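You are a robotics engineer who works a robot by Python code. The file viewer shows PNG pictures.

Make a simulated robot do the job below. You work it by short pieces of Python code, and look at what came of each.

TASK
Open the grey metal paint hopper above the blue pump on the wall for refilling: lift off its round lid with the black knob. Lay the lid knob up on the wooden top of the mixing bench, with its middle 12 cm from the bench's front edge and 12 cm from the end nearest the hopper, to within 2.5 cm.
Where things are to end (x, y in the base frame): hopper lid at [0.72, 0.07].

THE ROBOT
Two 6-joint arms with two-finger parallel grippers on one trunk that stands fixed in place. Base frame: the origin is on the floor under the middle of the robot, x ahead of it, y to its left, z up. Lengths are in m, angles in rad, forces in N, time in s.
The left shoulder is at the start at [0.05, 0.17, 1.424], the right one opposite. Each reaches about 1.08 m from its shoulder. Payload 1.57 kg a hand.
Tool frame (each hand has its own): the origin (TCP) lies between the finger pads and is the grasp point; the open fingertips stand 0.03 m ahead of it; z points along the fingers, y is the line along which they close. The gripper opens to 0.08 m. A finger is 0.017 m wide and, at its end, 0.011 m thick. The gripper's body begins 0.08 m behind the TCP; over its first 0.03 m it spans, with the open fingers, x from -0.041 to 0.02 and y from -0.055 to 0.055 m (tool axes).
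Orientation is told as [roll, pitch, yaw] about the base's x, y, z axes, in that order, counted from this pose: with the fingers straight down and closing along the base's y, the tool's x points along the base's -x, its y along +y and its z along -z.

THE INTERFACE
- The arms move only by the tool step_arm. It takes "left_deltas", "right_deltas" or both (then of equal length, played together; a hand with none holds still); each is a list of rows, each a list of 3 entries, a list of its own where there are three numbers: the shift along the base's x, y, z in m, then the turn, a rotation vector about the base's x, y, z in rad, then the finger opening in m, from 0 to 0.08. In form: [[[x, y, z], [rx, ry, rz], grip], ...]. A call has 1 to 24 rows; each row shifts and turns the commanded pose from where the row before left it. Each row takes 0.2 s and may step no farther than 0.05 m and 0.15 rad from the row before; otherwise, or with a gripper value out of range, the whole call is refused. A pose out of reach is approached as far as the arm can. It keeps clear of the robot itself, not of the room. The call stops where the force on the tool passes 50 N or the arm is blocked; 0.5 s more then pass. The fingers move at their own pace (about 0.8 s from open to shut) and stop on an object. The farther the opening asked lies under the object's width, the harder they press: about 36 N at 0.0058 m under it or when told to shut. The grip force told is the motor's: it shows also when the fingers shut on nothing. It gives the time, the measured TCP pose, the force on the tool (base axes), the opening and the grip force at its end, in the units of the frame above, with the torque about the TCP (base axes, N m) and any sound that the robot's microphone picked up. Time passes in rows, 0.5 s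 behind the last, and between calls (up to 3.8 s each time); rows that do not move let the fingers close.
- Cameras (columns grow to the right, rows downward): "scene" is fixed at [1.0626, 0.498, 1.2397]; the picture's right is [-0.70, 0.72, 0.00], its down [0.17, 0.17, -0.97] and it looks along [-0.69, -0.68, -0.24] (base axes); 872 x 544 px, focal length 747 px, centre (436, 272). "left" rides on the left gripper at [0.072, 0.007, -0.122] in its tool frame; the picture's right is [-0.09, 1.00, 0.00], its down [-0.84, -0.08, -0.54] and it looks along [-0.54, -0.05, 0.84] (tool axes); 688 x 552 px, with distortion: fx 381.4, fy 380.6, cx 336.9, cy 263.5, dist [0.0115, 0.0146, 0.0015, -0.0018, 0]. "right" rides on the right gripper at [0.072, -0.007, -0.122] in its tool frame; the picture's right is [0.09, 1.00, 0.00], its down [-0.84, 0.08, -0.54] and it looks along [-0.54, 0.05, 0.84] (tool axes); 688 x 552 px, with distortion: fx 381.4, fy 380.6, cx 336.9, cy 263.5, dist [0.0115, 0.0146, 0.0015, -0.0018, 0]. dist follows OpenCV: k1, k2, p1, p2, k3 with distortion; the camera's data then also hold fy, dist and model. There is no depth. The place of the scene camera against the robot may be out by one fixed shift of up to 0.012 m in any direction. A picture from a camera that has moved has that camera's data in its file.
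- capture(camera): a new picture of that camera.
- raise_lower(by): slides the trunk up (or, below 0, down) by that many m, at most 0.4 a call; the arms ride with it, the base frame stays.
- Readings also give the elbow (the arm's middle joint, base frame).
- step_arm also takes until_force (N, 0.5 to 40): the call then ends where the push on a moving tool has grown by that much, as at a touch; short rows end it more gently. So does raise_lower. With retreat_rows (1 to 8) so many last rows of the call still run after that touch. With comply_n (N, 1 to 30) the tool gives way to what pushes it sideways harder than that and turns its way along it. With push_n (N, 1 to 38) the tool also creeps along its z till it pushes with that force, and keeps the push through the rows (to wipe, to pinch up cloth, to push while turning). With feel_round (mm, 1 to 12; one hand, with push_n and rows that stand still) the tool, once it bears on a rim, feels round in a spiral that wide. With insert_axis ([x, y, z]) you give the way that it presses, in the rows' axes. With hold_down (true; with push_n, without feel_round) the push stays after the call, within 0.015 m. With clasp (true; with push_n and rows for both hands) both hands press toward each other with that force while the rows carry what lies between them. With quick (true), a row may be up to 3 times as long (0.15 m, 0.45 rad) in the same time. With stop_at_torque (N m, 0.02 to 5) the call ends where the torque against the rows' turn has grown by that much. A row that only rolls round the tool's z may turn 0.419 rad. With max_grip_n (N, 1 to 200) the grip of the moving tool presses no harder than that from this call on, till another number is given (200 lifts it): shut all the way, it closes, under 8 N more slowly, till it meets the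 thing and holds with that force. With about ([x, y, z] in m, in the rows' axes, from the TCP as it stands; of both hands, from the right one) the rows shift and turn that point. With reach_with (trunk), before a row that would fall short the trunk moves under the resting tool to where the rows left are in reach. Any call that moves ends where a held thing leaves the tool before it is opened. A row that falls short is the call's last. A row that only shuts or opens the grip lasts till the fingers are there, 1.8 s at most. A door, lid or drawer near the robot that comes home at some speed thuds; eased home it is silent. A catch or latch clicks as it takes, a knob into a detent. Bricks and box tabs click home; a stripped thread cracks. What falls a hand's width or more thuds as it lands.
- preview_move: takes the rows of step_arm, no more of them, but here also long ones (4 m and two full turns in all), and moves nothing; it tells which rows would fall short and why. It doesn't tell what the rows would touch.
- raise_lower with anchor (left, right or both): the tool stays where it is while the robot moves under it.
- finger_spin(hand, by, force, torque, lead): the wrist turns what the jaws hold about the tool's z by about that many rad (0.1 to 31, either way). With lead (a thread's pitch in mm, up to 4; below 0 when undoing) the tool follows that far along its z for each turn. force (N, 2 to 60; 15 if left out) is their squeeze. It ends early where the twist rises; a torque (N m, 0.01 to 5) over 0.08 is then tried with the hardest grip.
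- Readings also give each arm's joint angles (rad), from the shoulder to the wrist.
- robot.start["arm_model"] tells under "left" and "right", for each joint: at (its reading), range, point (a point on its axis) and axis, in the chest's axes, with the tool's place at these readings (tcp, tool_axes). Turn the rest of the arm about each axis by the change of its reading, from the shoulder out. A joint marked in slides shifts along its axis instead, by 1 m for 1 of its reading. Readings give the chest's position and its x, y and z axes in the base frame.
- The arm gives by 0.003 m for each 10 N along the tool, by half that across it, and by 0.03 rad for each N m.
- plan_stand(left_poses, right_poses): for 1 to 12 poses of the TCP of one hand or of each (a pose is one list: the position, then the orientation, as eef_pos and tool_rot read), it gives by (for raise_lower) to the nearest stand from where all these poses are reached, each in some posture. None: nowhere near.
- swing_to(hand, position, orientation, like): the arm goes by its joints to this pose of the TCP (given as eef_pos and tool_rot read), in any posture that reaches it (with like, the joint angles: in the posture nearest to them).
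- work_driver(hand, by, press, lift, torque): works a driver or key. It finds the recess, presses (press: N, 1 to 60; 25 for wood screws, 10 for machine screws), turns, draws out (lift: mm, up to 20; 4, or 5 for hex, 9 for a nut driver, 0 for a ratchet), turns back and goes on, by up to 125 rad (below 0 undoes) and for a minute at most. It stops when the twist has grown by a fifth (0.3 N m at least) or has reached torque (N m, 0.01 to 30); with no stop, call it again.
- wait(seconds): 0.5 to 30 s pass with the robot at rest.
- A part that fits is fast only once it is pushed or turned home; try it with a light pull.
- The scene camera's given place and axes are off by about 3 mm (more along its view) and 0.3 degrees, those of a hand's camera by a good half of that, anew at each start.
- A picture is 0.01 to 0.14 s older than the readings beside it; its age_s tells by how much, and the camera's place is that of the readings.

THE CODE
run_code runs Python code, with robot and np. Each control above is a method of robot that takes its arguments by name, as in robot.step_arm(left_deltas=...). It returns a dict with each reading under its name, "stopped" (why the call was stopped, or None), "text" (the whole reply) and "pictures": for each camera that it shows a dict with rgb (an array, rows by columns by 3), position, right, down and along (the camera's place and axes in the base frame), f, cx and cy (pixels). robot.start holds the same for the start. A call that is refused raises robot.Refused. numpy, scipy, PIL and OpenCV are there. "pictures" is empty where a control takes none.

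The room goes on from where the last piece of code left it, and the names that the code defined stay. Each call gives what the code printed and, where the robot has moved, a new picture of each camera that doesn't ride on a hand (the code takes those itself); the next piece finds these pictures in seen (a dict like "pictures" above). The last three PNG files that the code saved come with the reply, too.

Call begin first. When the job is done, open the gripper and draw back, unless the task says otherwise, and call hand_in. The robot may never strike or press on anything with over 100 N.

Request:
begin()

```text
The code runs in /workdir/runs/start0.
t: 0.0
left_eef_pos: [0.6517, -0.0842, 1.2031]
left_tool_rot: [0.003, 0.002, 0.0]
left_wrist_force: [0.0, 0.1, 0.0]
left_moment: [0.02, 0.01, 0.02]
left_gripper_width: 0.08
left_grasp_force: 0.1
left_joint angles: [-0.4, 0.0, 0.119, 0.133, 0.0, -1.571, 0.4]
left_elbow: [0.5601, -0.0441, 1.425]
right_eef_pos: [0.4702, -0.6109, 1.2013]
right_tool_rot: [0.001, 0.001, 0.001]
right_wrist_force: [1.2, -1.0, 0.4]
right_moment: [0.03, 0.02, -0.03]
right_gripper_width: 0.0804
right_grasp_force: 0.0
right_joint angles: [0.808, 0.0, 0.105, 0.105, 0.0, -1.571, -0.808]
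right_elbow: [0.3998, -0.5384, 1.4218]
trunk travel left (down, up): [-0.929, 0.041]
chest position: [0.001, -0.0028, 1.4229]
chest axes: [[1.0, 0.0, -0.0011], [0.0, 1.0, 0.0011], [0.0011, -0.0011, 1.0]]
at 0 s; pictures: scene
```

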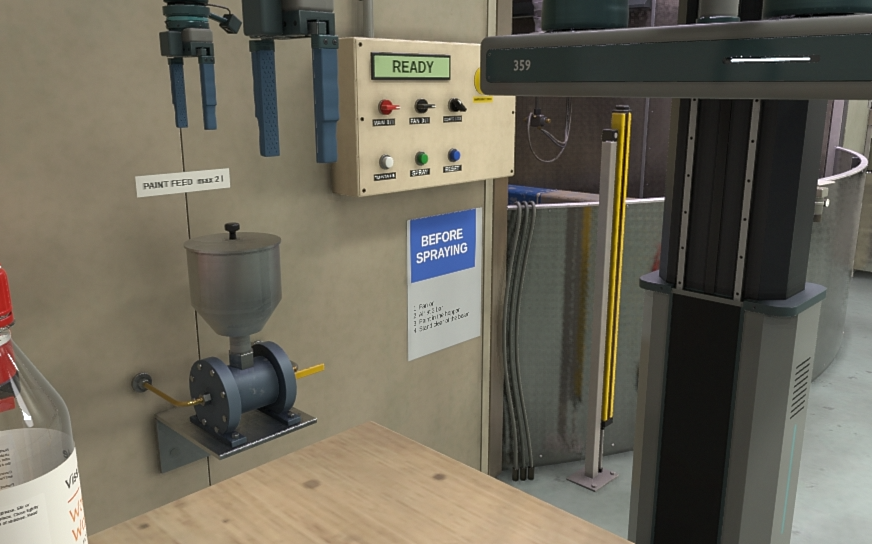

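```python
from PIL import Image
import json
print(robot.start.keys())
for k,v in robot.start.items():
    if k not in('pictures',): print(k, v)
def save(p,name,s=1):
    im=Image.fromarray(p['rgb'])
    if s!=1: im=im.resize((int(im.width*s),int(im.height*s)),Image.LANCZOS)
    im.save(name)
P={}
for c in ['left','right','scene']:
    r=robot.capture(camera=c)
    p=r['pictures'][c]; P[c]=p
    print(c,{k:v for k,v in p.items() if k!='rgb'})
    save(p,c+'.png',1.5)
```

```text
dict_keys(['stopped', 'text', 't', 'left_eef_pos', 'left_tool_rot', 'left_wrist_force', 'left_moment', 'left_gripper_width', 'left_grasp_force', 'left_joint angles', 'left_elbow', 'right_eef_pos', 'right_tool_rot', 'right_wrist_force', 'right_moment', 'right_gripper_width', 'right_grasp_force', 'right_joint angles', 'right_elbow', 'trunk travel left (down, up)', 'chest position', 'chest axes', 'pictures', 'arm_model'])
stopped None
text t: 0.0
left_eef_pos: [0.6517, -0.0842, 1.2031]
left_tool_rot: [0.003, 0.002, 0.0]
left_wrist_force: [0.0, 0.1, 0.0]
left_moment: [0.02, 0.01, 0.02]
left_gripper_width: 0.08
left_grasp_force: 0.1
left_joint angles: [-0.4, 0.0, 0.119, 0.133, 0.0, -1.571, 0.4]
left_elbow: [0.5601, -0.0441, 1.425]
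right_eef_pos: [0.4702, -0.6109, 1.2013]
right_tool_rot: [0.001, 0.001, 0.001]
right_wrist_force: [1.2, -1.0, 0.4]
right_moment: [0.03, 0.02, -0.03]
right_gripper_width: 0.0804
right_grasp_force: 0.0
right_joint angles: [0.808, 0.0, 0.105, 0.105, 0.0, -1.571, -0.808]
right_elbow: [0.3998, -0.5384, 1.4218]
trunk travel left (down, up): [-0.929, 0.041]
chest position: [0.001, -0.0028, 1.4229]
chest axes: [[1.0, 0.0, -0.0011], [0.0, 1.0, 0.0011], [0.0011, -0.0011, 1.0]]
t 0.0
left_eef_pos [0.6517, -0.0842, 1.2031]
left_tool_rot [0.003, 0.002, 0.0]
left_wrist_force [0.0, 0.1, 0.0]
left_moment [0.02, 0.01, 0.02]
left_gripper_width 0.08
left_grasp_force 0.1
left_joint angles [-0.4, 0.0, 0.119, 0.133, 0.0, -1.571, 0.4]
left_elbow [0.5601, -0.0441, 1.425]
right_eef_pos [0.4702, -0.6109, 1.2013]
right_tool_rot [0.001, 0.001, 0.001]
right_wrist_force [1.2, -1.0, 0.4]
right_moment [0.03, 0.02, -0.03]
right_gripper_width 0.0804
right_grasp_force 0.0
right_joint angles [0.808, 0.0, 0.105, 0.105, 0.0, -1.571, -0.808]
right_elbow [0.3998, -0.5384, 1.4218]
trunk travel left (down, up) [-0.929, 0.041]
chest position [0.001, -0.0028, 1.4229]
chest axes [[1.0, 0.0, -0.0011], [0.0, 1.0, 0.0011], [0.0011, -0.0011, 1.0]]
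arm_model {'left': {'at': [-0.39933, 0.0, 0.11798, 0.13317, 0.0, -1.5708, 0.39916], 'range': [[-1.8675, 1.8675], [0.0, 0.0], [0.0, 0.24435], [0.0, 0.24435], [-2.86234, 2.86234], [-2.00713, 2.00713], [-3.00197, 3.00197]], 'point': [[0.0485, 0.1714, -0.1094], [0.0484, 0.1715, 0.0006], [0.415, 0.0168, 0.0012], [0.5562, -0.0427, 0.0014], [0.5562, -0.0427, 0.0014], [0.6483, -0.0816, 0.0015], [0.6484, -0.0817, -0.0635]], 'axis': [[-0.0011, 0.0011, 1.0], [0.0, 0.0, 0.0], [0.9214, -0.3887, 0.0015], [0.9214, -0.3887, 0.0015], [-0.9214, 0.3887, -0.0015], [-0.3887, -0.9214, 0.0005], [-0.0011, 0.001, 1.0]], 'slides': [False, False, True, True, False, False, False], 'tcp': [0.6485, -0.0818, -0.2185], 'tool_axes': [[-1.0, 0.0, -0.0011], [0.0, 1.0, -0.001], [0.0011, -0.001, -1.0]]}, 'right': {'at': [0.80896, 0.00017, 0.10402, 0.10402, 0.0, -1.5708, -0.80896], 'range': [[-1.8675, 1.8675], [0.0, 0.0], [0.0, 0.24435], [0.0, 0.24435], [-2.86234, 2.86234], [-2.00713, 2.00713], [-3.00197, 3.00197]], 'point': [[0.0485, -0.1686, -0.109], [0.0484, -0.1685, 0.001], [0.3134, -0.4463, 0.0016], [0.399, -0.5361, 0.0017], [0.399, -0.5361, 0.0017], [0.4681, -0.6084, 0.0019], [0.4681, -0.6085, -0.0631]], 'axis': [[0.0011, -0.0011, -1.0], [0.0, 0.0, 0.0], [0.6903, -0.7236, 0.0016], [0.6903, -0.7236, 0.0016], [0.6903, -0.7236, 0.0016], [-0.7236, -0.6903, 0.0], [0.0011, -0.0011, -1.0]], 'slides': [False, False, True, True, False, False, False], 'tcp': [0.4683, -0.6087, -0.2181], 'tool_axes': [[-1.0, 0.0001, -0.0011], [0.0, 1.0, -0.0011], [0.0011, -0.0011, -1.0]]}}
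left {'position': array([ 0.5799, -0.077 ,  1.3235]), 'right': array([0.0907, 0.9958, 0.0012]), 'down': array([ 0.8374, -0.0769,  0.541 ]), 'along': array([ 0.5389, -0.0481, -0.841 ]), 'f': 381.4, 'cx': 336.9, 'cy': 263.5, 'fy': 380.6, 'dist': array([ 0.0115,  0.0146,  0.0015, -0.0018,  0.    ]), 'model': 'radial', 'age_s': 0.029}
right {'position': array([ 0.3991, -0.6195,  1.3235]), 'right': array([-0.0913,  0.9959,  0.002 ]), 'down': array([0.8377, 0.0758, 0.541 ]), 'along': array([ 0.5385,  0.051 , -0.8411]), 'f': 381.4, 'cx': 336.9, 'cy': 263.5, 'fy': 380.6, 'dist': array([ 0.0115,  0.0146,  0.0015, -0.0018,  0.    ]), 'model': 'radial', 'age_s': 0.03}
scene {'position': array([1.0626, 0.498 , 1.2397]), 'right': array([-0.6979,  0.7162,  0.    ]), 'down': array([ 0.1738,  0.1693, -0.9701]), 'along': array([-0.6948, -0.677 , -0.2426]), 'f': 747.3, 'cx': 436.0, 'cy': 272.0, 'age_s': 0.091}
at 0 s; pictures: left.png, right.png, scene.png
```

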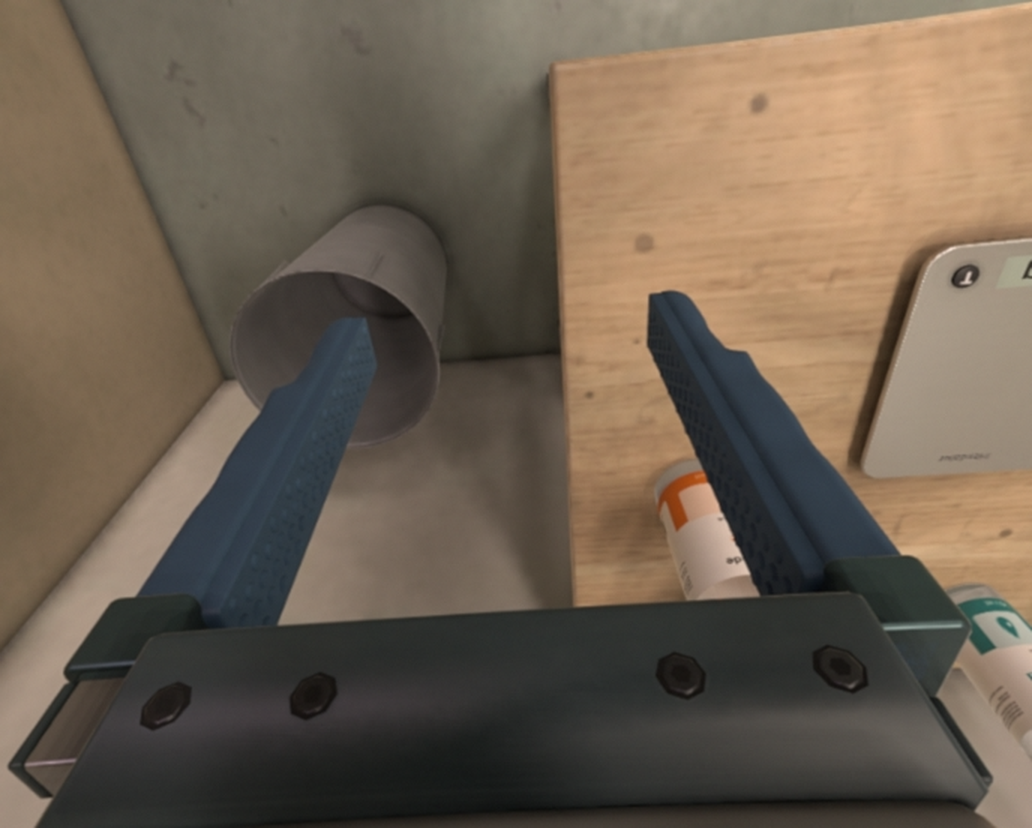

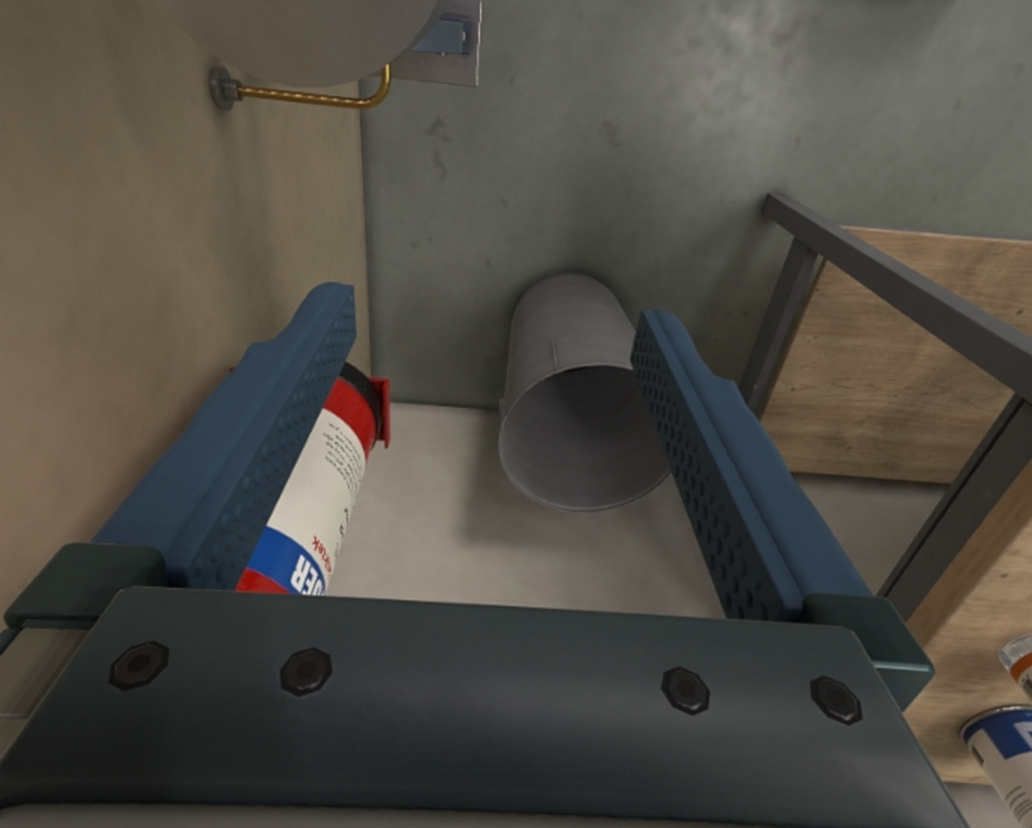

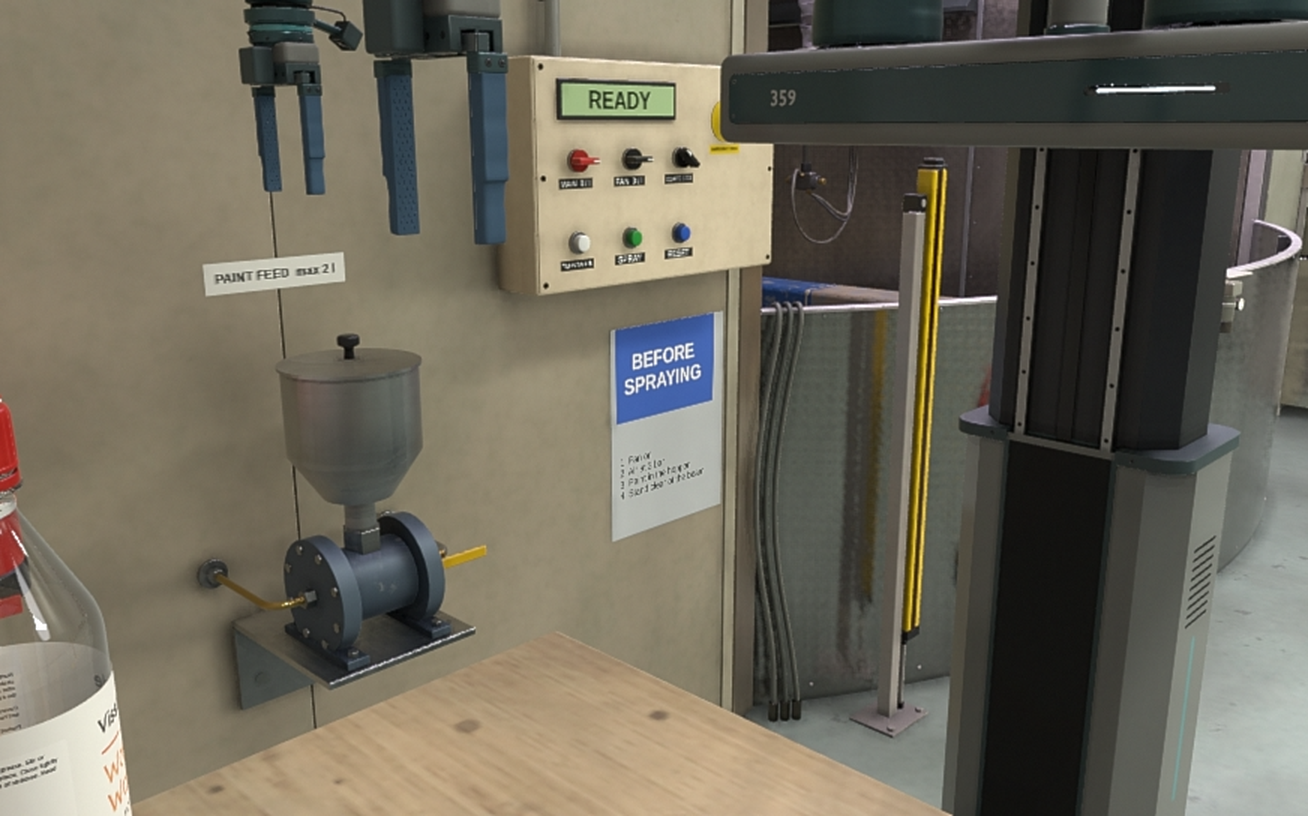

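```python
import cv2
from scipy.spatial.transform import Rotation as Rot
def ray(p,u,v):
    if 'dist' in p:
        K=np.array([[p['f'],0,p['cx']],[0,p['fy'],p['cy']],[0,0,1]])
        x,y=cv2.undistortPoints(np.array([[[u,v]]],float),K,np.array(p['dist']))[0,0]
    else:
        x,y=(u-p['cx'])/p['f'],(v-p['cy'])/p['f']
    d=np.array(p['along'])+x*np.array(p['right'])+y*np.array(p['down'])
    return np.array(p['position']),d/np.linalg.norm(d)
def onz(p,u,v,z):
    o,d=ray(p,u,v); return o+d*(z-o[2])/d[2]
def tri(*rs):
    A=np.zeros((3,3));b=np.zeros(3)
    for o,d in rs:
        M=np.eye(3)-np.outer(d,d);A+=M;b+=M@o
    x=np.linalg.solve(A,b)
    return x,[float(np.linalg.norm(np.cross(x-o,d))) for o,d in rs]
def proj(p,X):
    q=np.array(X)-p['position']; c=np.array([q@p['right'],q@p['down'],q@p['along']])
    if 'dist' in p:
        K=np.array([[p['f'],0,p['cx']],[0,p['fy'],p['cy']],[0,0,1]])
        return cv2.projectPoints(c[None],np.zeros(3),np.zeros(3),K,np.array(p['dist']))[0][0,0]
    return np.array([p['cx']+p['f']*c[0]/c[2],p['cy']+p['f']*c[1]/c[2]])
def cap(c,name=None,s=1.5):
    p=robot.capture(camera=c)['pictures'][c]
    if name: save(p,name,s)
    return p
def crop(p,box,name,s=4):
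    im=Image.fromarray(p['rgb']).crop(box); im=im.resize((im.width*s,im.height*s),Image.BICUBIC); im.save(name)
def rows(d,grip,rot=(0,0,0),step=0.03,rstep=0.1):
    d=np.array(d,float);rot=np.array(rot,float)
    n=max(1,int(np.ceil(np.linalg.norm(d)/step)),int(np.ceil(np.linalg.norm(rot)/rstep)))
    return [[(d/n).tolist(),(rot/n).tolist(),grip] for _ in range(n)]
def show(r,h='right'):
    print('stopped',r['stopped'],{k:r[k] for k in r if k.startswith(h) or k in('t','chest position')})
    for l in r['text'].split('\n'):
        if 'sound' in l.lower() or 'short' in l.lower(): print(l)
print(onz(P['left'],553/1.5,63/1.5,0.85))
rw=rows([-0.19,-0.06,0],0.08)
print(robot.preview_move(right_deltas=rw)['text'])
r=robot.step_arm(right_deltas=rw); show(r)
R1=cap('right','right.png')
```

```text
[ 0.60469359 -0.04428857  0.85      ]
every row is in reach
stopped None {'t': 2.5, 'right_eef_pos': [0.2806, -0.6697, 1.2011], 'right_tool_rot': [0.001, 0.001, 0.001], 'right_wrist_force': [0.5, -0.7, 0.4], 'right_moment': [0.0, 0.0, 0.01], 'right_gripper_width': 0.0804, 'right_grasp_force': 0.0, 'right_joint angles': [1.14, 0.0, 0.075, 0.075, 0.0, -1.573, -1.14], 'right_elbow': [0.2389, -0.5786, 1.4242], "right joints allow a turn about the tool's z of": [4.014, -1.745], 'chest position': [0.0006, -0.0029, 1.4229]}
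at 3 s; pictures: scene, right.png
```

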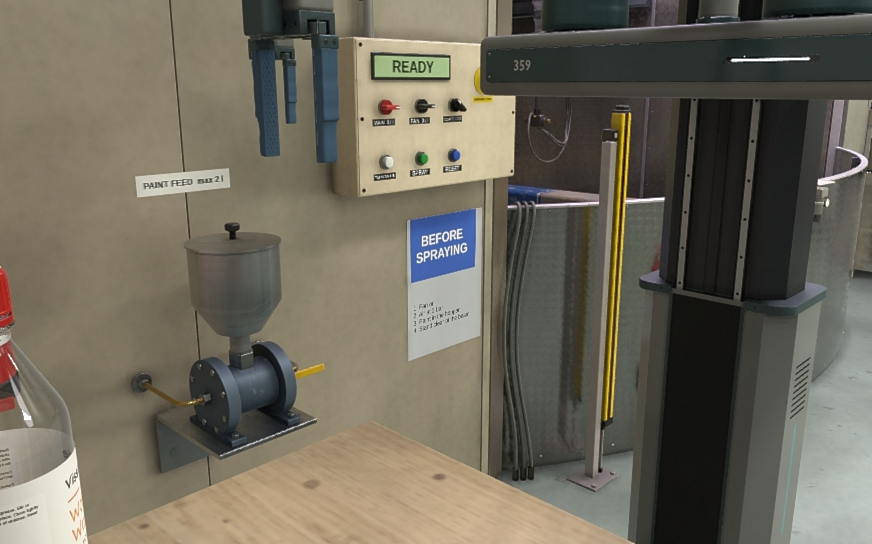

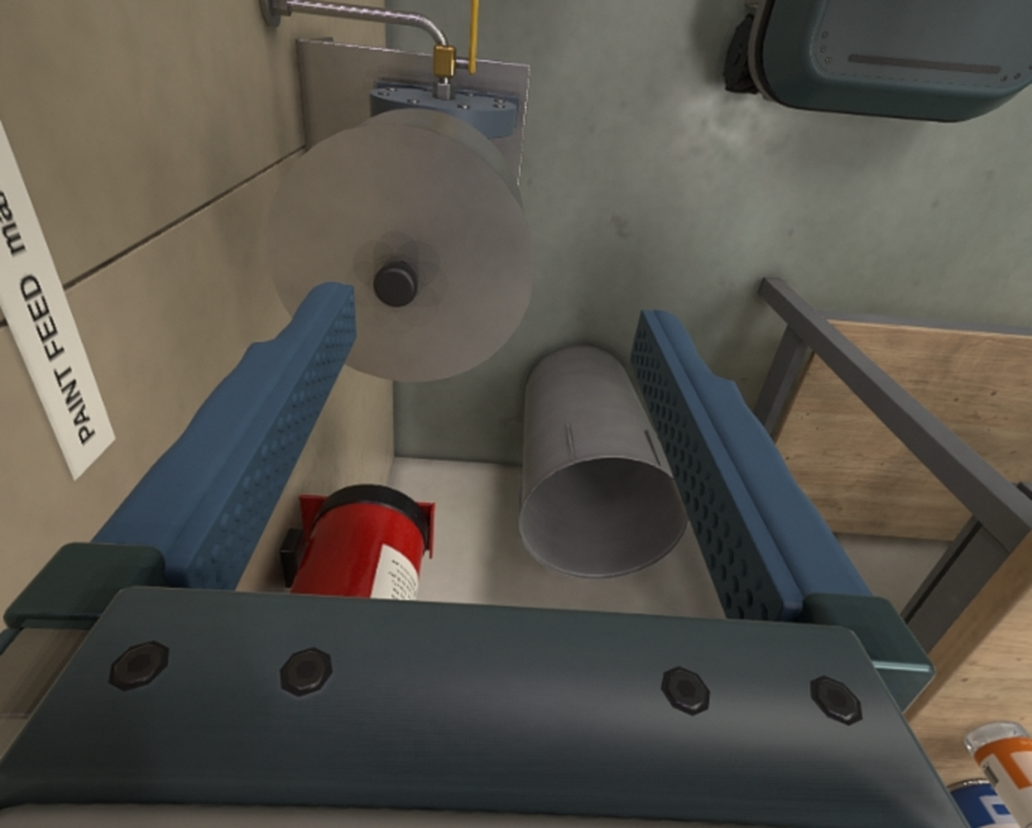

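```python
S=seen['scene']
crop(S,(170,200,300,280),'a.png',8)
crop(R1,(220,140,310,230),'b.png',10)
x,e=tri(ray(R1,395/1.5,286/1.5),ray(S,232.3,224.5)); print(x,e)
print(robot.plan_stand(right_poses=[[x[0],x[1],x[2]-0.01,0,0,0],[x[0],x[1],x[2]+0.1,0,0,0],[0.72,0.07,0.88,0,0,0],[0.72,0.07,1.1,0,0,0]])['text'])
```

```text
[ 0.34590919 -0.73141915  0.98835472] [0.0011529249206878817, 0.001152924920687684]
by: None
at 3 s; pictures: scene, a.png, b.png
```

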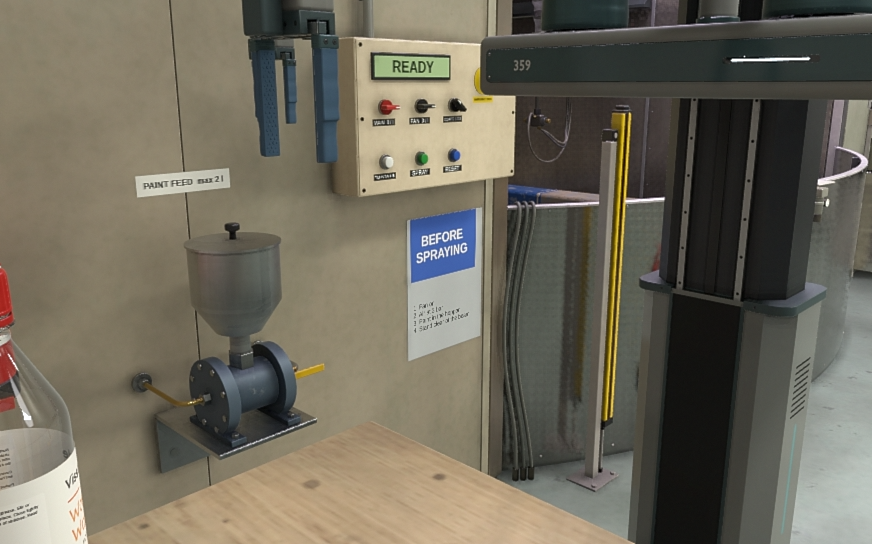

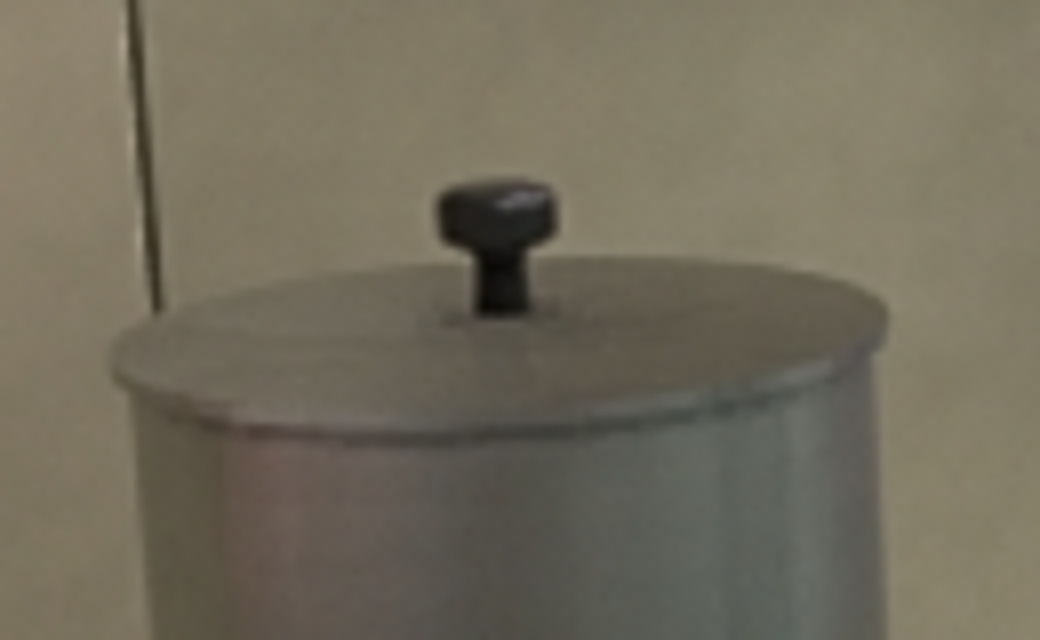

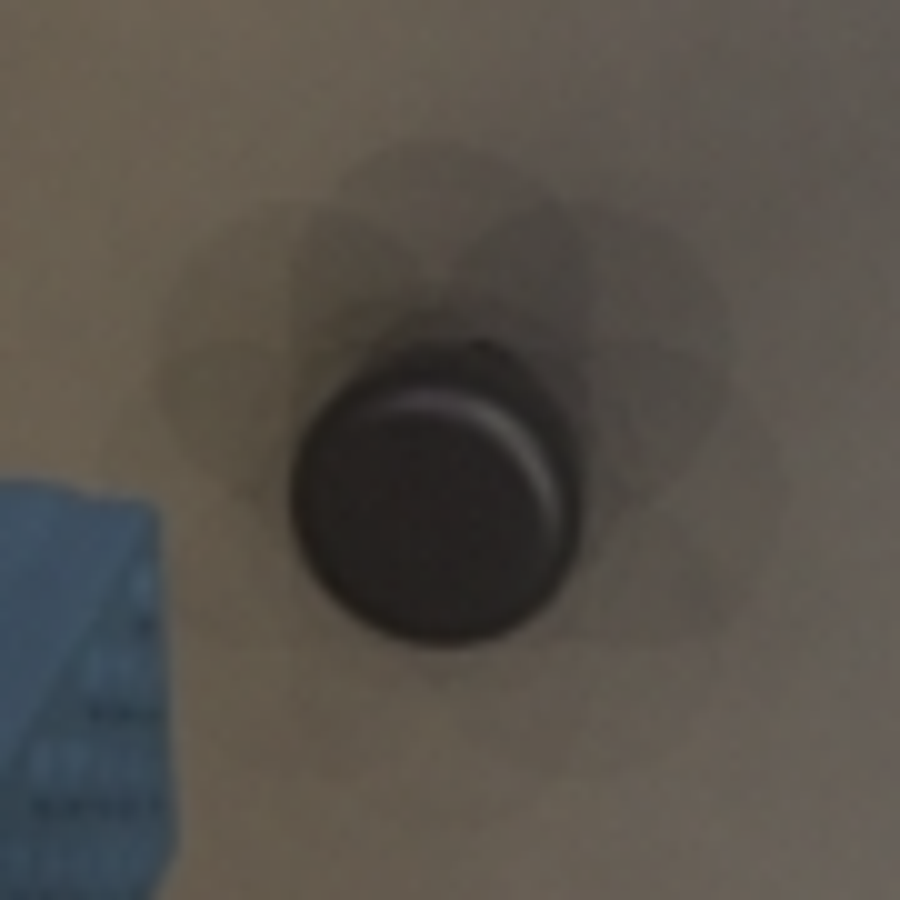

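```python
c,e=tri(ray(P['left'],553/1.5,63/1.5),ray(S,372,421)); print('corner',c,e)
rw=rows([-0.17,0.17,0],0.08)
print(robot.preview_move(left_deltas=rw)['text'])
r=robot.step_arm(left_deltas=rw); show(r,'left')
L1=cap('left','left1.png')
rw=rows([-0.05,0.28,0],0.08)
print(robot.preview_move(left_deltas=rw)['text'])
```

```text
corner [ 0.60059409 -0.04684927  0.90320691] [0.0017229296789518641, 0.001722929678951965]
every row is in reach
stopped None {'t': 5.5, 'left_eef_pos': [0.4798, 0.0869, 1.2024], 'left_tool_rot': [0.003, 0.002, 0.0], 'left_wrist_force': [-0.6, 0.7, 0.4], 'left_moment': [0.01, 0.0, 0.02], 'left_gripper_width': 0.08, 'left_grasp_force': 0.1, 'left_joint angles': [-0.19, 0.0, 0.012, 0.026, -0.002, -1.573, 0.19], 'left_elbow': [0.3834, 0.1034, 1.4227], "left joints allow a turn about the tool's z of": [3.142, -2.793], 'chest position': [0.0002, -0.0015, 1.4236]}
every row is in reach
at 5 s; pictures: scene, left1.png
```

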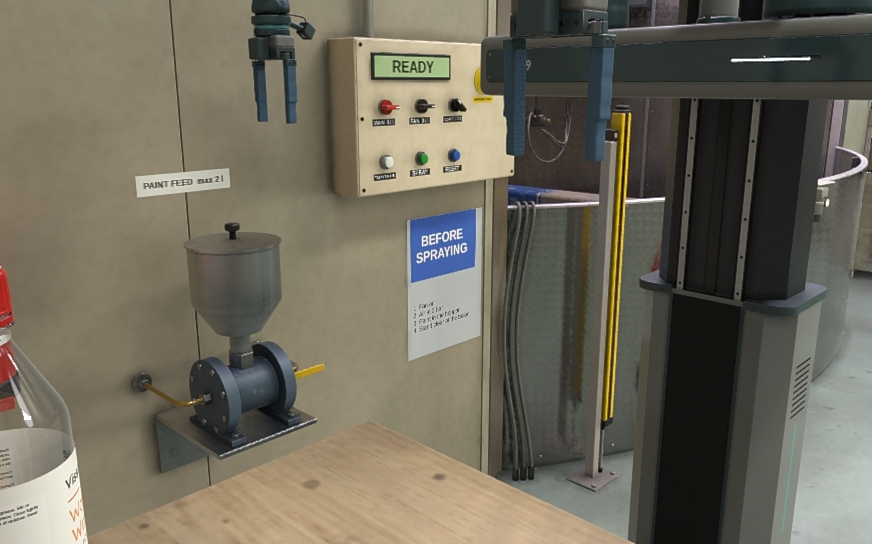

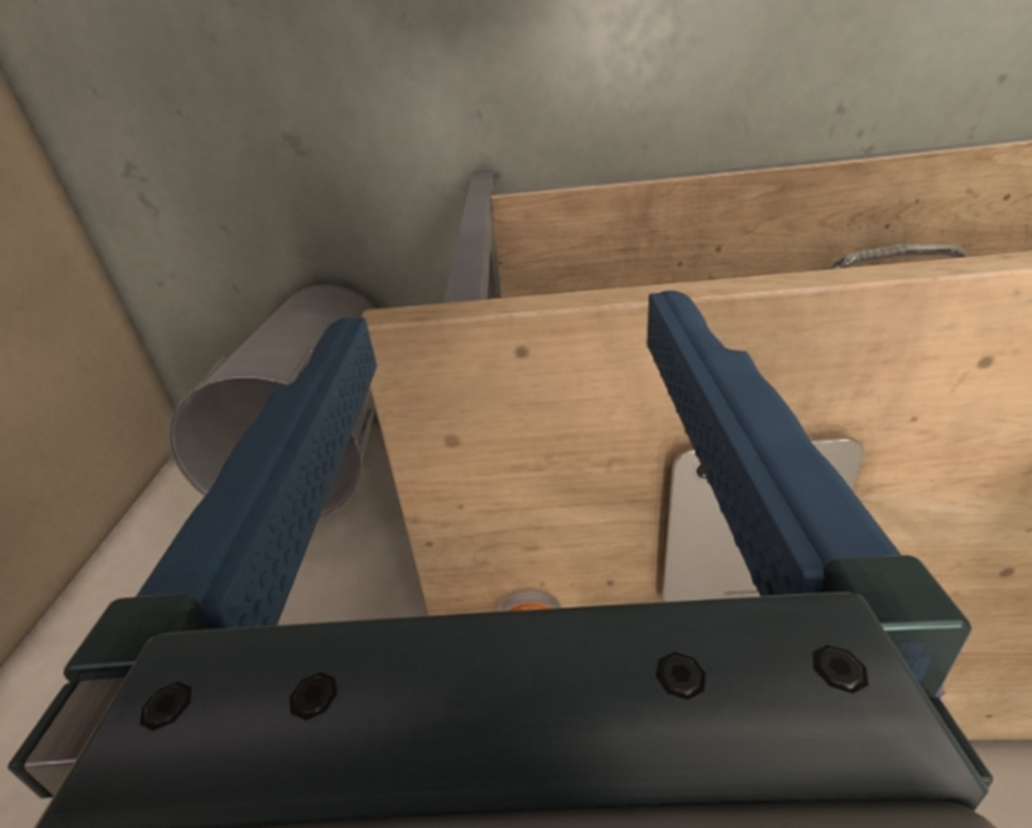

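```python
print('spot',tri(ray(P['left'],759/1.5,102/1.5),ray(L1,521/1.5,352/1.5),ray(S,439,477)))
print('spot2',tri(ray(P['left'],644/1.5,243/1.5),ray(L1,452/1.5,441/1.5),ray(S,311,484)))
for uv in [(920,262),(862,470),(660,500)]: print(uv,onz(P['left'],uv[0]/1.5,uv[1]/1.5,0.90))
rw=rows([0,0.17,0],0.08)+rows([-0.11,0.22,0],0.08)
print(robot.preview_move(left_deltas=rw)['text'])
r=robot.step_arm(left_deltas=rw); show(r,'left')
L2=cap('left','left2.png')
```

```text
spot (array([0.63602385, 0.08526278, 0.90531109]), [0.000814826737001037, 0.00046415097105311686, 0.0005725278811735167])
spot2 (array([0.72244683, 0.01481308, 0.9058672 ]), [0.0012088261251918056, 0.0006274887307785712, 0.0008652374225822909])
(920, 262) [0.75949986 0.2241187  0.9       ]
(862, 470) [0.96693532 0.23109776 0.9       ]
(660, 500) [0.98922791 0.04117158 0.9       ]
every row is in reach
stopped None {'t': 9.5, 'left_eef_pos': [0.3698, 0.4755, 1.2031], 'left_tool_rot': [0.003, 0.002, 0.0], 'left_wrist_force': [-1.1, -0.8, -0.5], 'left_moment': [-0.02, 0.0, -0.03], 'left_gripper_width': 0.08, 'left_grasp_force': 0.1, 'left_joint angles': [0.764, 0.0, 0.016, 0.028, -0.002, -1.571, -0.764], 'left_elbow': [0.2971, 0.4047, 1.4275], "left joints allow a turn about the tool's z of": [2.094, -3.665], 'chest position': [0.0002, -0.0003, 1.4246]}
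at 9 s; pictures: scene, left2.png
```

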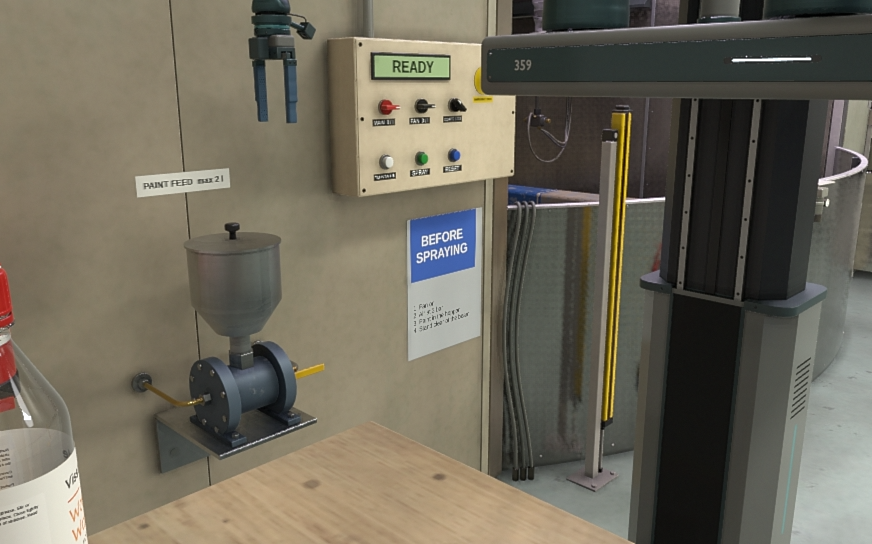

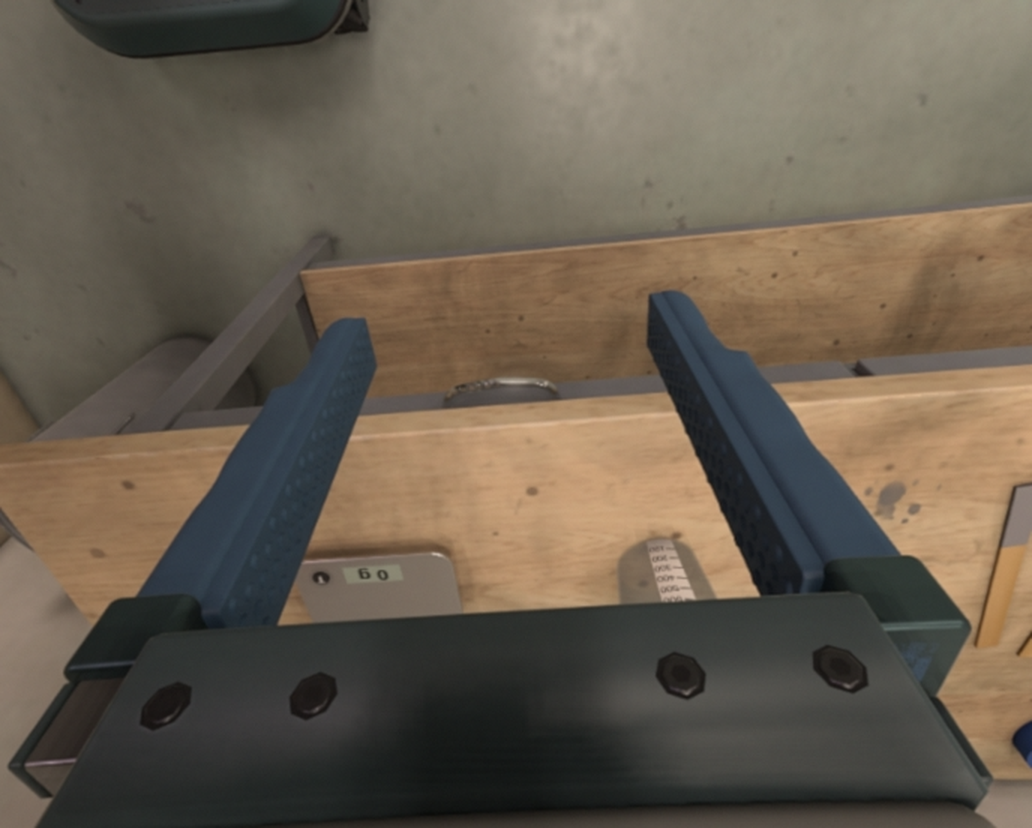

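```python
print('wall',tri(ray(R1,115/1.5,440/1.5),ray(S,137,197)),tri(ray(R1,76/1.5,480/1.5),ray(S,135.5,176)))
pos=np.array(r['right_eef_pos']); print(pos)
rw=rows([0.346-pos[0],-0.731-pos[1],0],0.08,step=0.02)
print(robot.preview_move(right_deltas=rw)['text'])
r=robot.step_arm(right_deltas=rw); show(r)
R2=cap('right','right2.png')
r=robot.raise_lower(by=-0.12); show(r)
R3=cap('right','right3.png')
```

```text
wall (array([ 0.44651981, -0.89862496,  1.03356342]), [0.0009207782610017678, 0.000920778261002042]) (array([ 0.44542332, -0.89767905,  1.0730858 ]), [0.00031310231805043733, 0.00031310231805025594])
[ 0.2787 -0.6699  1.2028]
every row is in reach
stopped None {'t': 11.0, 'right_eef_pos': [0.3462, -0.7305, 1.2034], 'right_tool_rot': [0.001, 0.001, 0.001], 'right_wrist_force': [0.0, 0.2, -0.7], 'right_moment': [0.03, 0.01, 0.02], 'right_gripper_width': 0.0804, 'right_grasp_force': 0.0, 'right_joint angles': [1.084, 0.0, 0.117, 0.117, 0.0, -1.573, -1.084], 'right_elbow': [0.2996, -0.6426, 1.4239], "right joints allow a turn about the tool's z of": [4.014, -1.92], 'chest position': [0.0002, -0.0003, 1.4246]}
stopped None {'t': 12.9, 'right_eef_pos': [0.347, -0.7307, 1.0823], 'right_tool_rot': [0.001, 0.001, 0.001], 'right_wrist_force': [-0.1, 0.0, -0.4], 'right_moment': [0.01, 0.0, 0.02], 'right_gripper_width': 0.0804, 'right_grasp_force': 0.1, 'right_joint angles': [1.084, 0.0, 0.117, 0.117, 0.0, -1.573, -1.084], 'right_elbow': [0.2994, -0.6406, 1.3051], 'chest position': [0.0006, 0.0002, 1.3022]}
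at 13 s; pictures: scene, right2.png, right3.png
```

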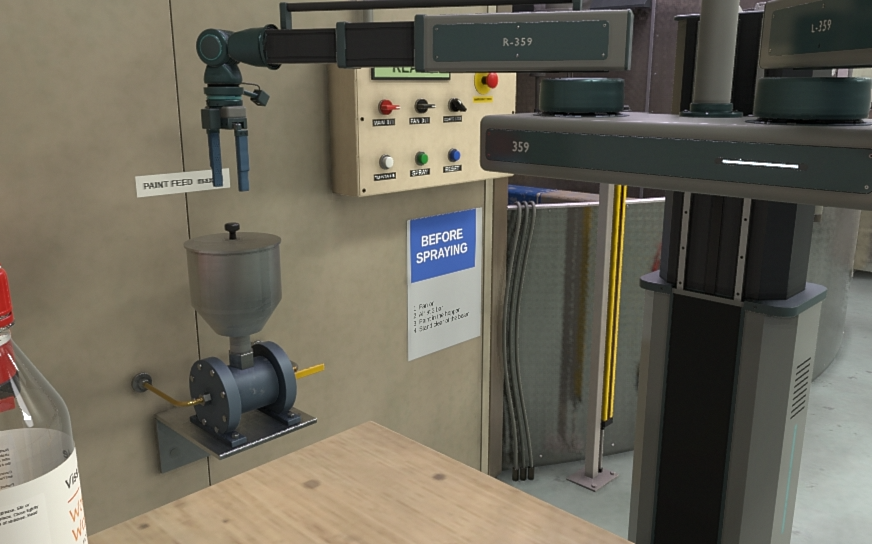

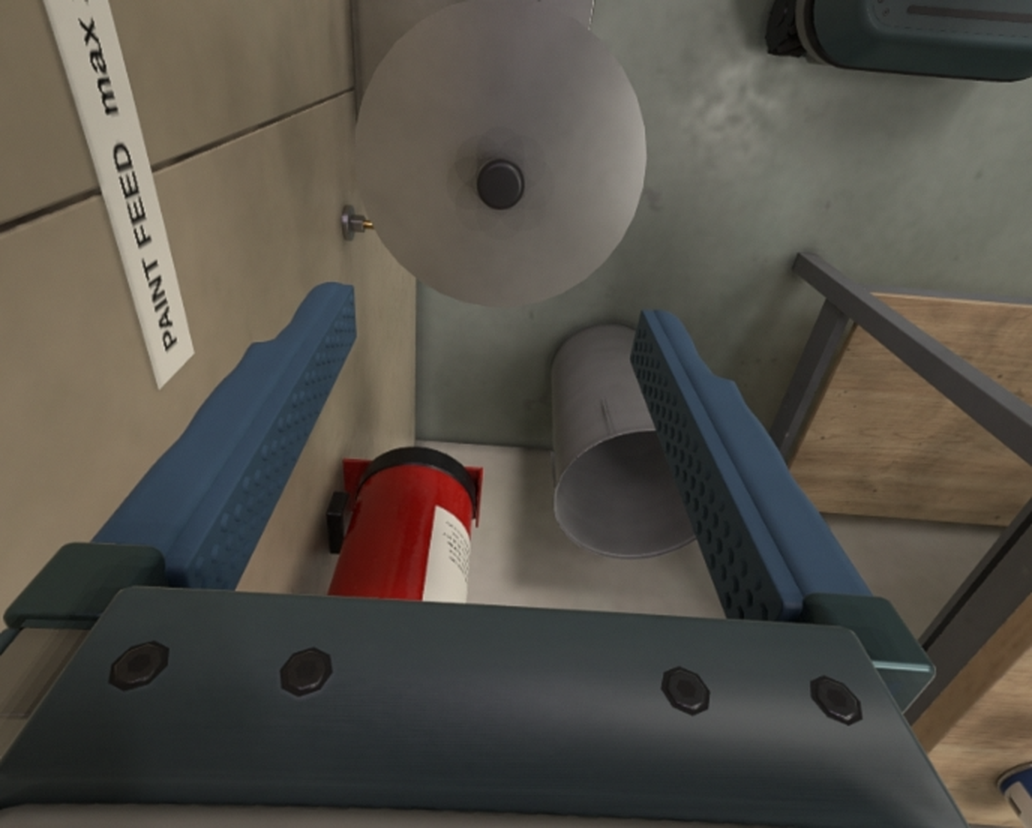

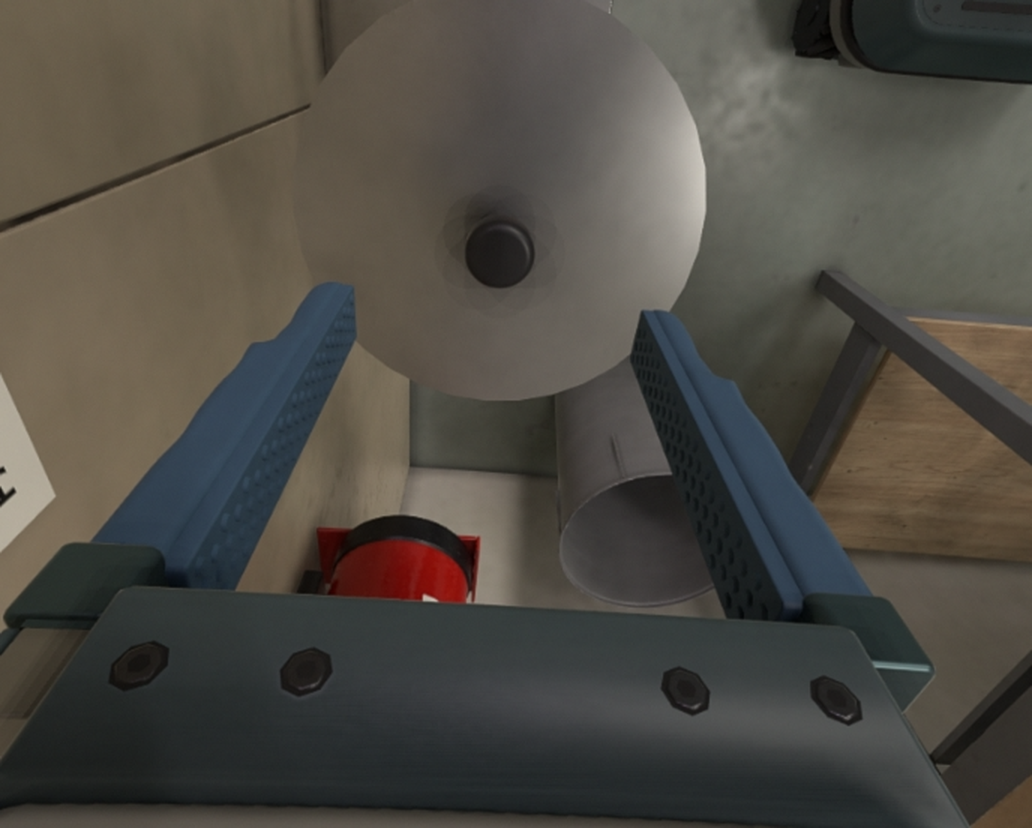

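```python
def blob(p,u,v,w=32,th=None):
    g=p['rgb'].astype(float).mean(2); u=int(u);v=int(v)
    sub=g[v-w:v+w,u-w:u+w]
    th=th or 0.5*(np.median(sub[w-4:w+4,w-4:w+4])+np.percentile(sub,70))
    from scipy import ndimage as ndi
    m=ndi.binary_fill_holes(sub<th); lab,n=ndi.label(m); m=lab==lab[w,w]
    ys,xs=np.nonzero(m); return xs.mean()+u-w,ys.mean()+v-w,xs.max()-xs.min()+1,ys.max()-ys.min()+1
b=[blob(R1,263,190,20),blob(R2,333,123,24),blob(R3,333,169)];print(b)
print(tri(ray(R1,*b[0][:2]),ray(R2,*b[1][:2]),ray(R3,*b[2][:2])))
print(tri(ray(R1,*b[0][:2]),ray(R2,*b[1][:2]),ray(R3,*b[2][:2]),ray(S,232.2,226.6)))
print('base',tri(ray(S,232.7,239),(np.array([0.346,-0.731,0]),np.array([0,0,1.]))))
S2=seen['scene']; crop(S2,(180,130,290,270),'a.png',7)
print(proj(S2,[0.347,-0.7307-0.045,1.0523]),proj(S2,[0.347,-0.7307+0.045,1.0523]))
crop(R3,(283,119,383,219),'b.png',9)
```

```text
[(np.float64(263.4639037433155), np.float64(188.44786096256684), np.int64(30), np.int64(34)), (np.float64(332.1997907949791), np.float64(121.31589958158995), np.int64(34), np.int64(36)), (np.float64(330.93027888446215), np.float64(164.83964143426294), np.int64(46), np.int64(55))]
(array([ 0.34840664, -0.73349237,  0.97880204]), [0.0002554392519577963, 0.00018722205401898318, 0.000430992200167605])
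(array([ 0.34624469, -0.73296399,  0.98402434]), [0.00042257900834595475, 0.0012815676485645362, 0.0007088202590101216, 0.001715604916636719])
base (array([ 0.3460488 , -0.73102845,  0.96048497]), [5.648680955198997e-05, 5.648680955185933e-05])
[216.42712872 187.84668531] [242.31268595 192.50369632]
at 13 s; pictures: a.png, b.png
```

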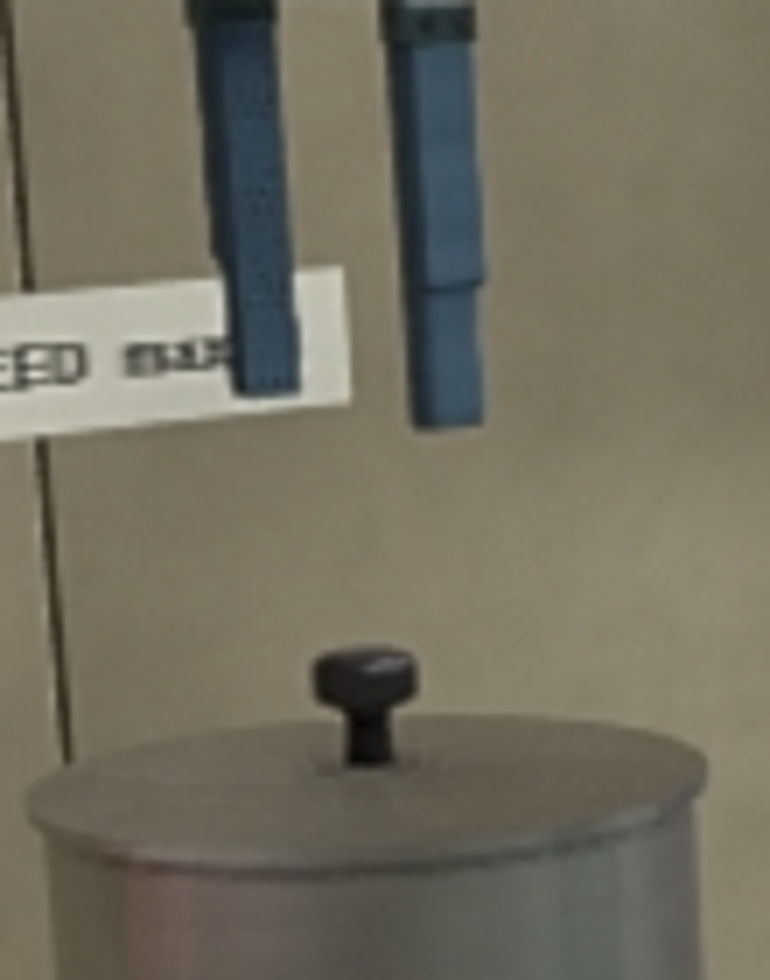

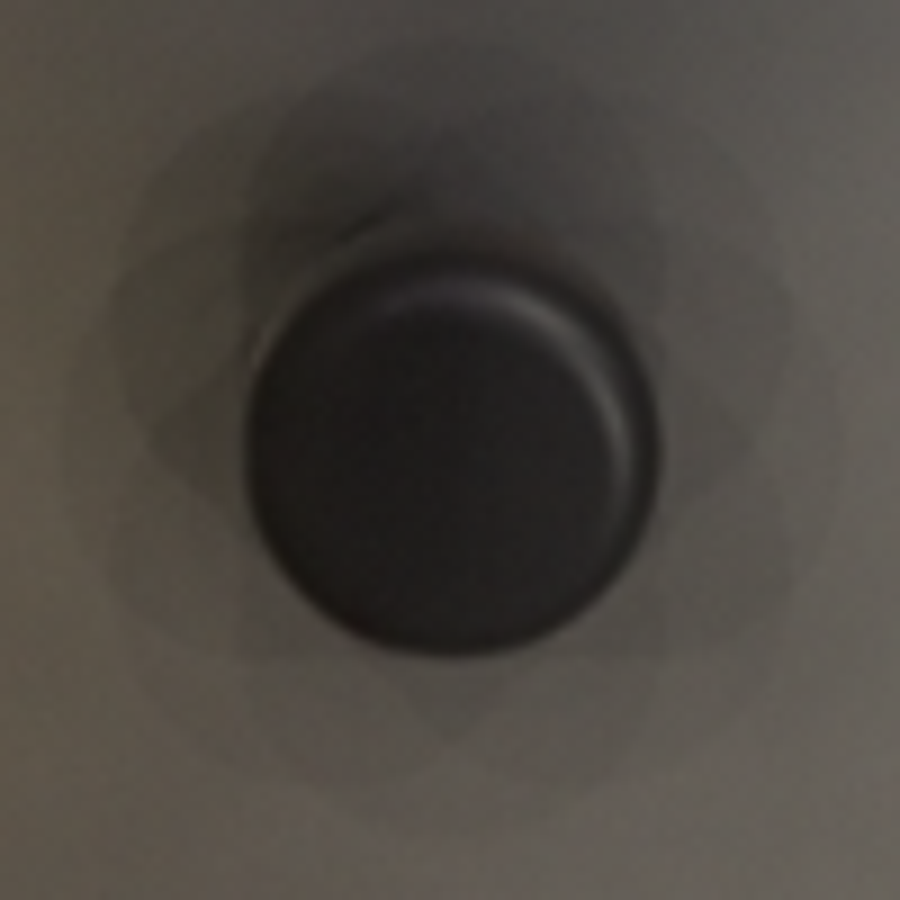

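```python
k,e=tri(ray(R1,263.1,189.8),ray(R2,333.2,122.3),ray(R3,333.06,169.06));print(k,e)
r=robot.step_arm(right_deltas=[[[0,-0.001,0],[0,0,0],0.055]]*1+[[[0,0,0],[0,0,0],0.055]]*2); show(r)
r=robot.raise_lower(by=-0.055); show(r)
R4=cap('right','right4.png')
print(proj(R4,k)*1.5)
```

```text
[ 0.34770933 -0.73252695  0.98572975] [0.000508263037011406, 0.00010158885853115092, 0.00045486094788701315]
stopped None {'t': 14.2, 'right_eef_pos': [0.3463, -0.7322, 1.0822], 'right_tool_rot': [0.001, 0.001, 0.001], 'right_wrist_force': [-0.4, -0.4, 0.0], 'right_mean force': [-0.28, 0.16, -0.06], 'right_moment': [0.02, -0.02, -0.05], 'right_gripper_width': 0.055, 'right_grasp_force': 0.0, 'right_joint angles': [1.086, 0.0, 0.119, 0.119, -0.002, -1.573, -1.086], 'right_elbow': [0.2997, -0.6397, 1.3059], "right joints allow a turn about the tool's z of": [4.014, -1.92], 'chest position': [0.0006, 0.0001, 1.3022]}
stopped None {'t': 15.5, 'right_eef_pos': [0.347, -0.7325, 1.0292], 'right_tool_rot': [0.001, 0.001, 0.001], 'right_wrist_force': [0.5, -0.8, -0.2], 'right_moment': [-0.01, 0.03, 0.01], 'right_gripper_width': 0.055, 'right_grasp_force': 0.2, 'right_joint angles': [1.086, 0.0, 0.119, 0.119, -0.002, -1.573, -1.086], 'right_elbow': [0.3006, -0.6445, 1.2491], 'chest position': [0.0004, -0.0004, 1.2492]}
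[506.56121496 309.04361171]
at 15 s; pictures: scene, right4.png
```

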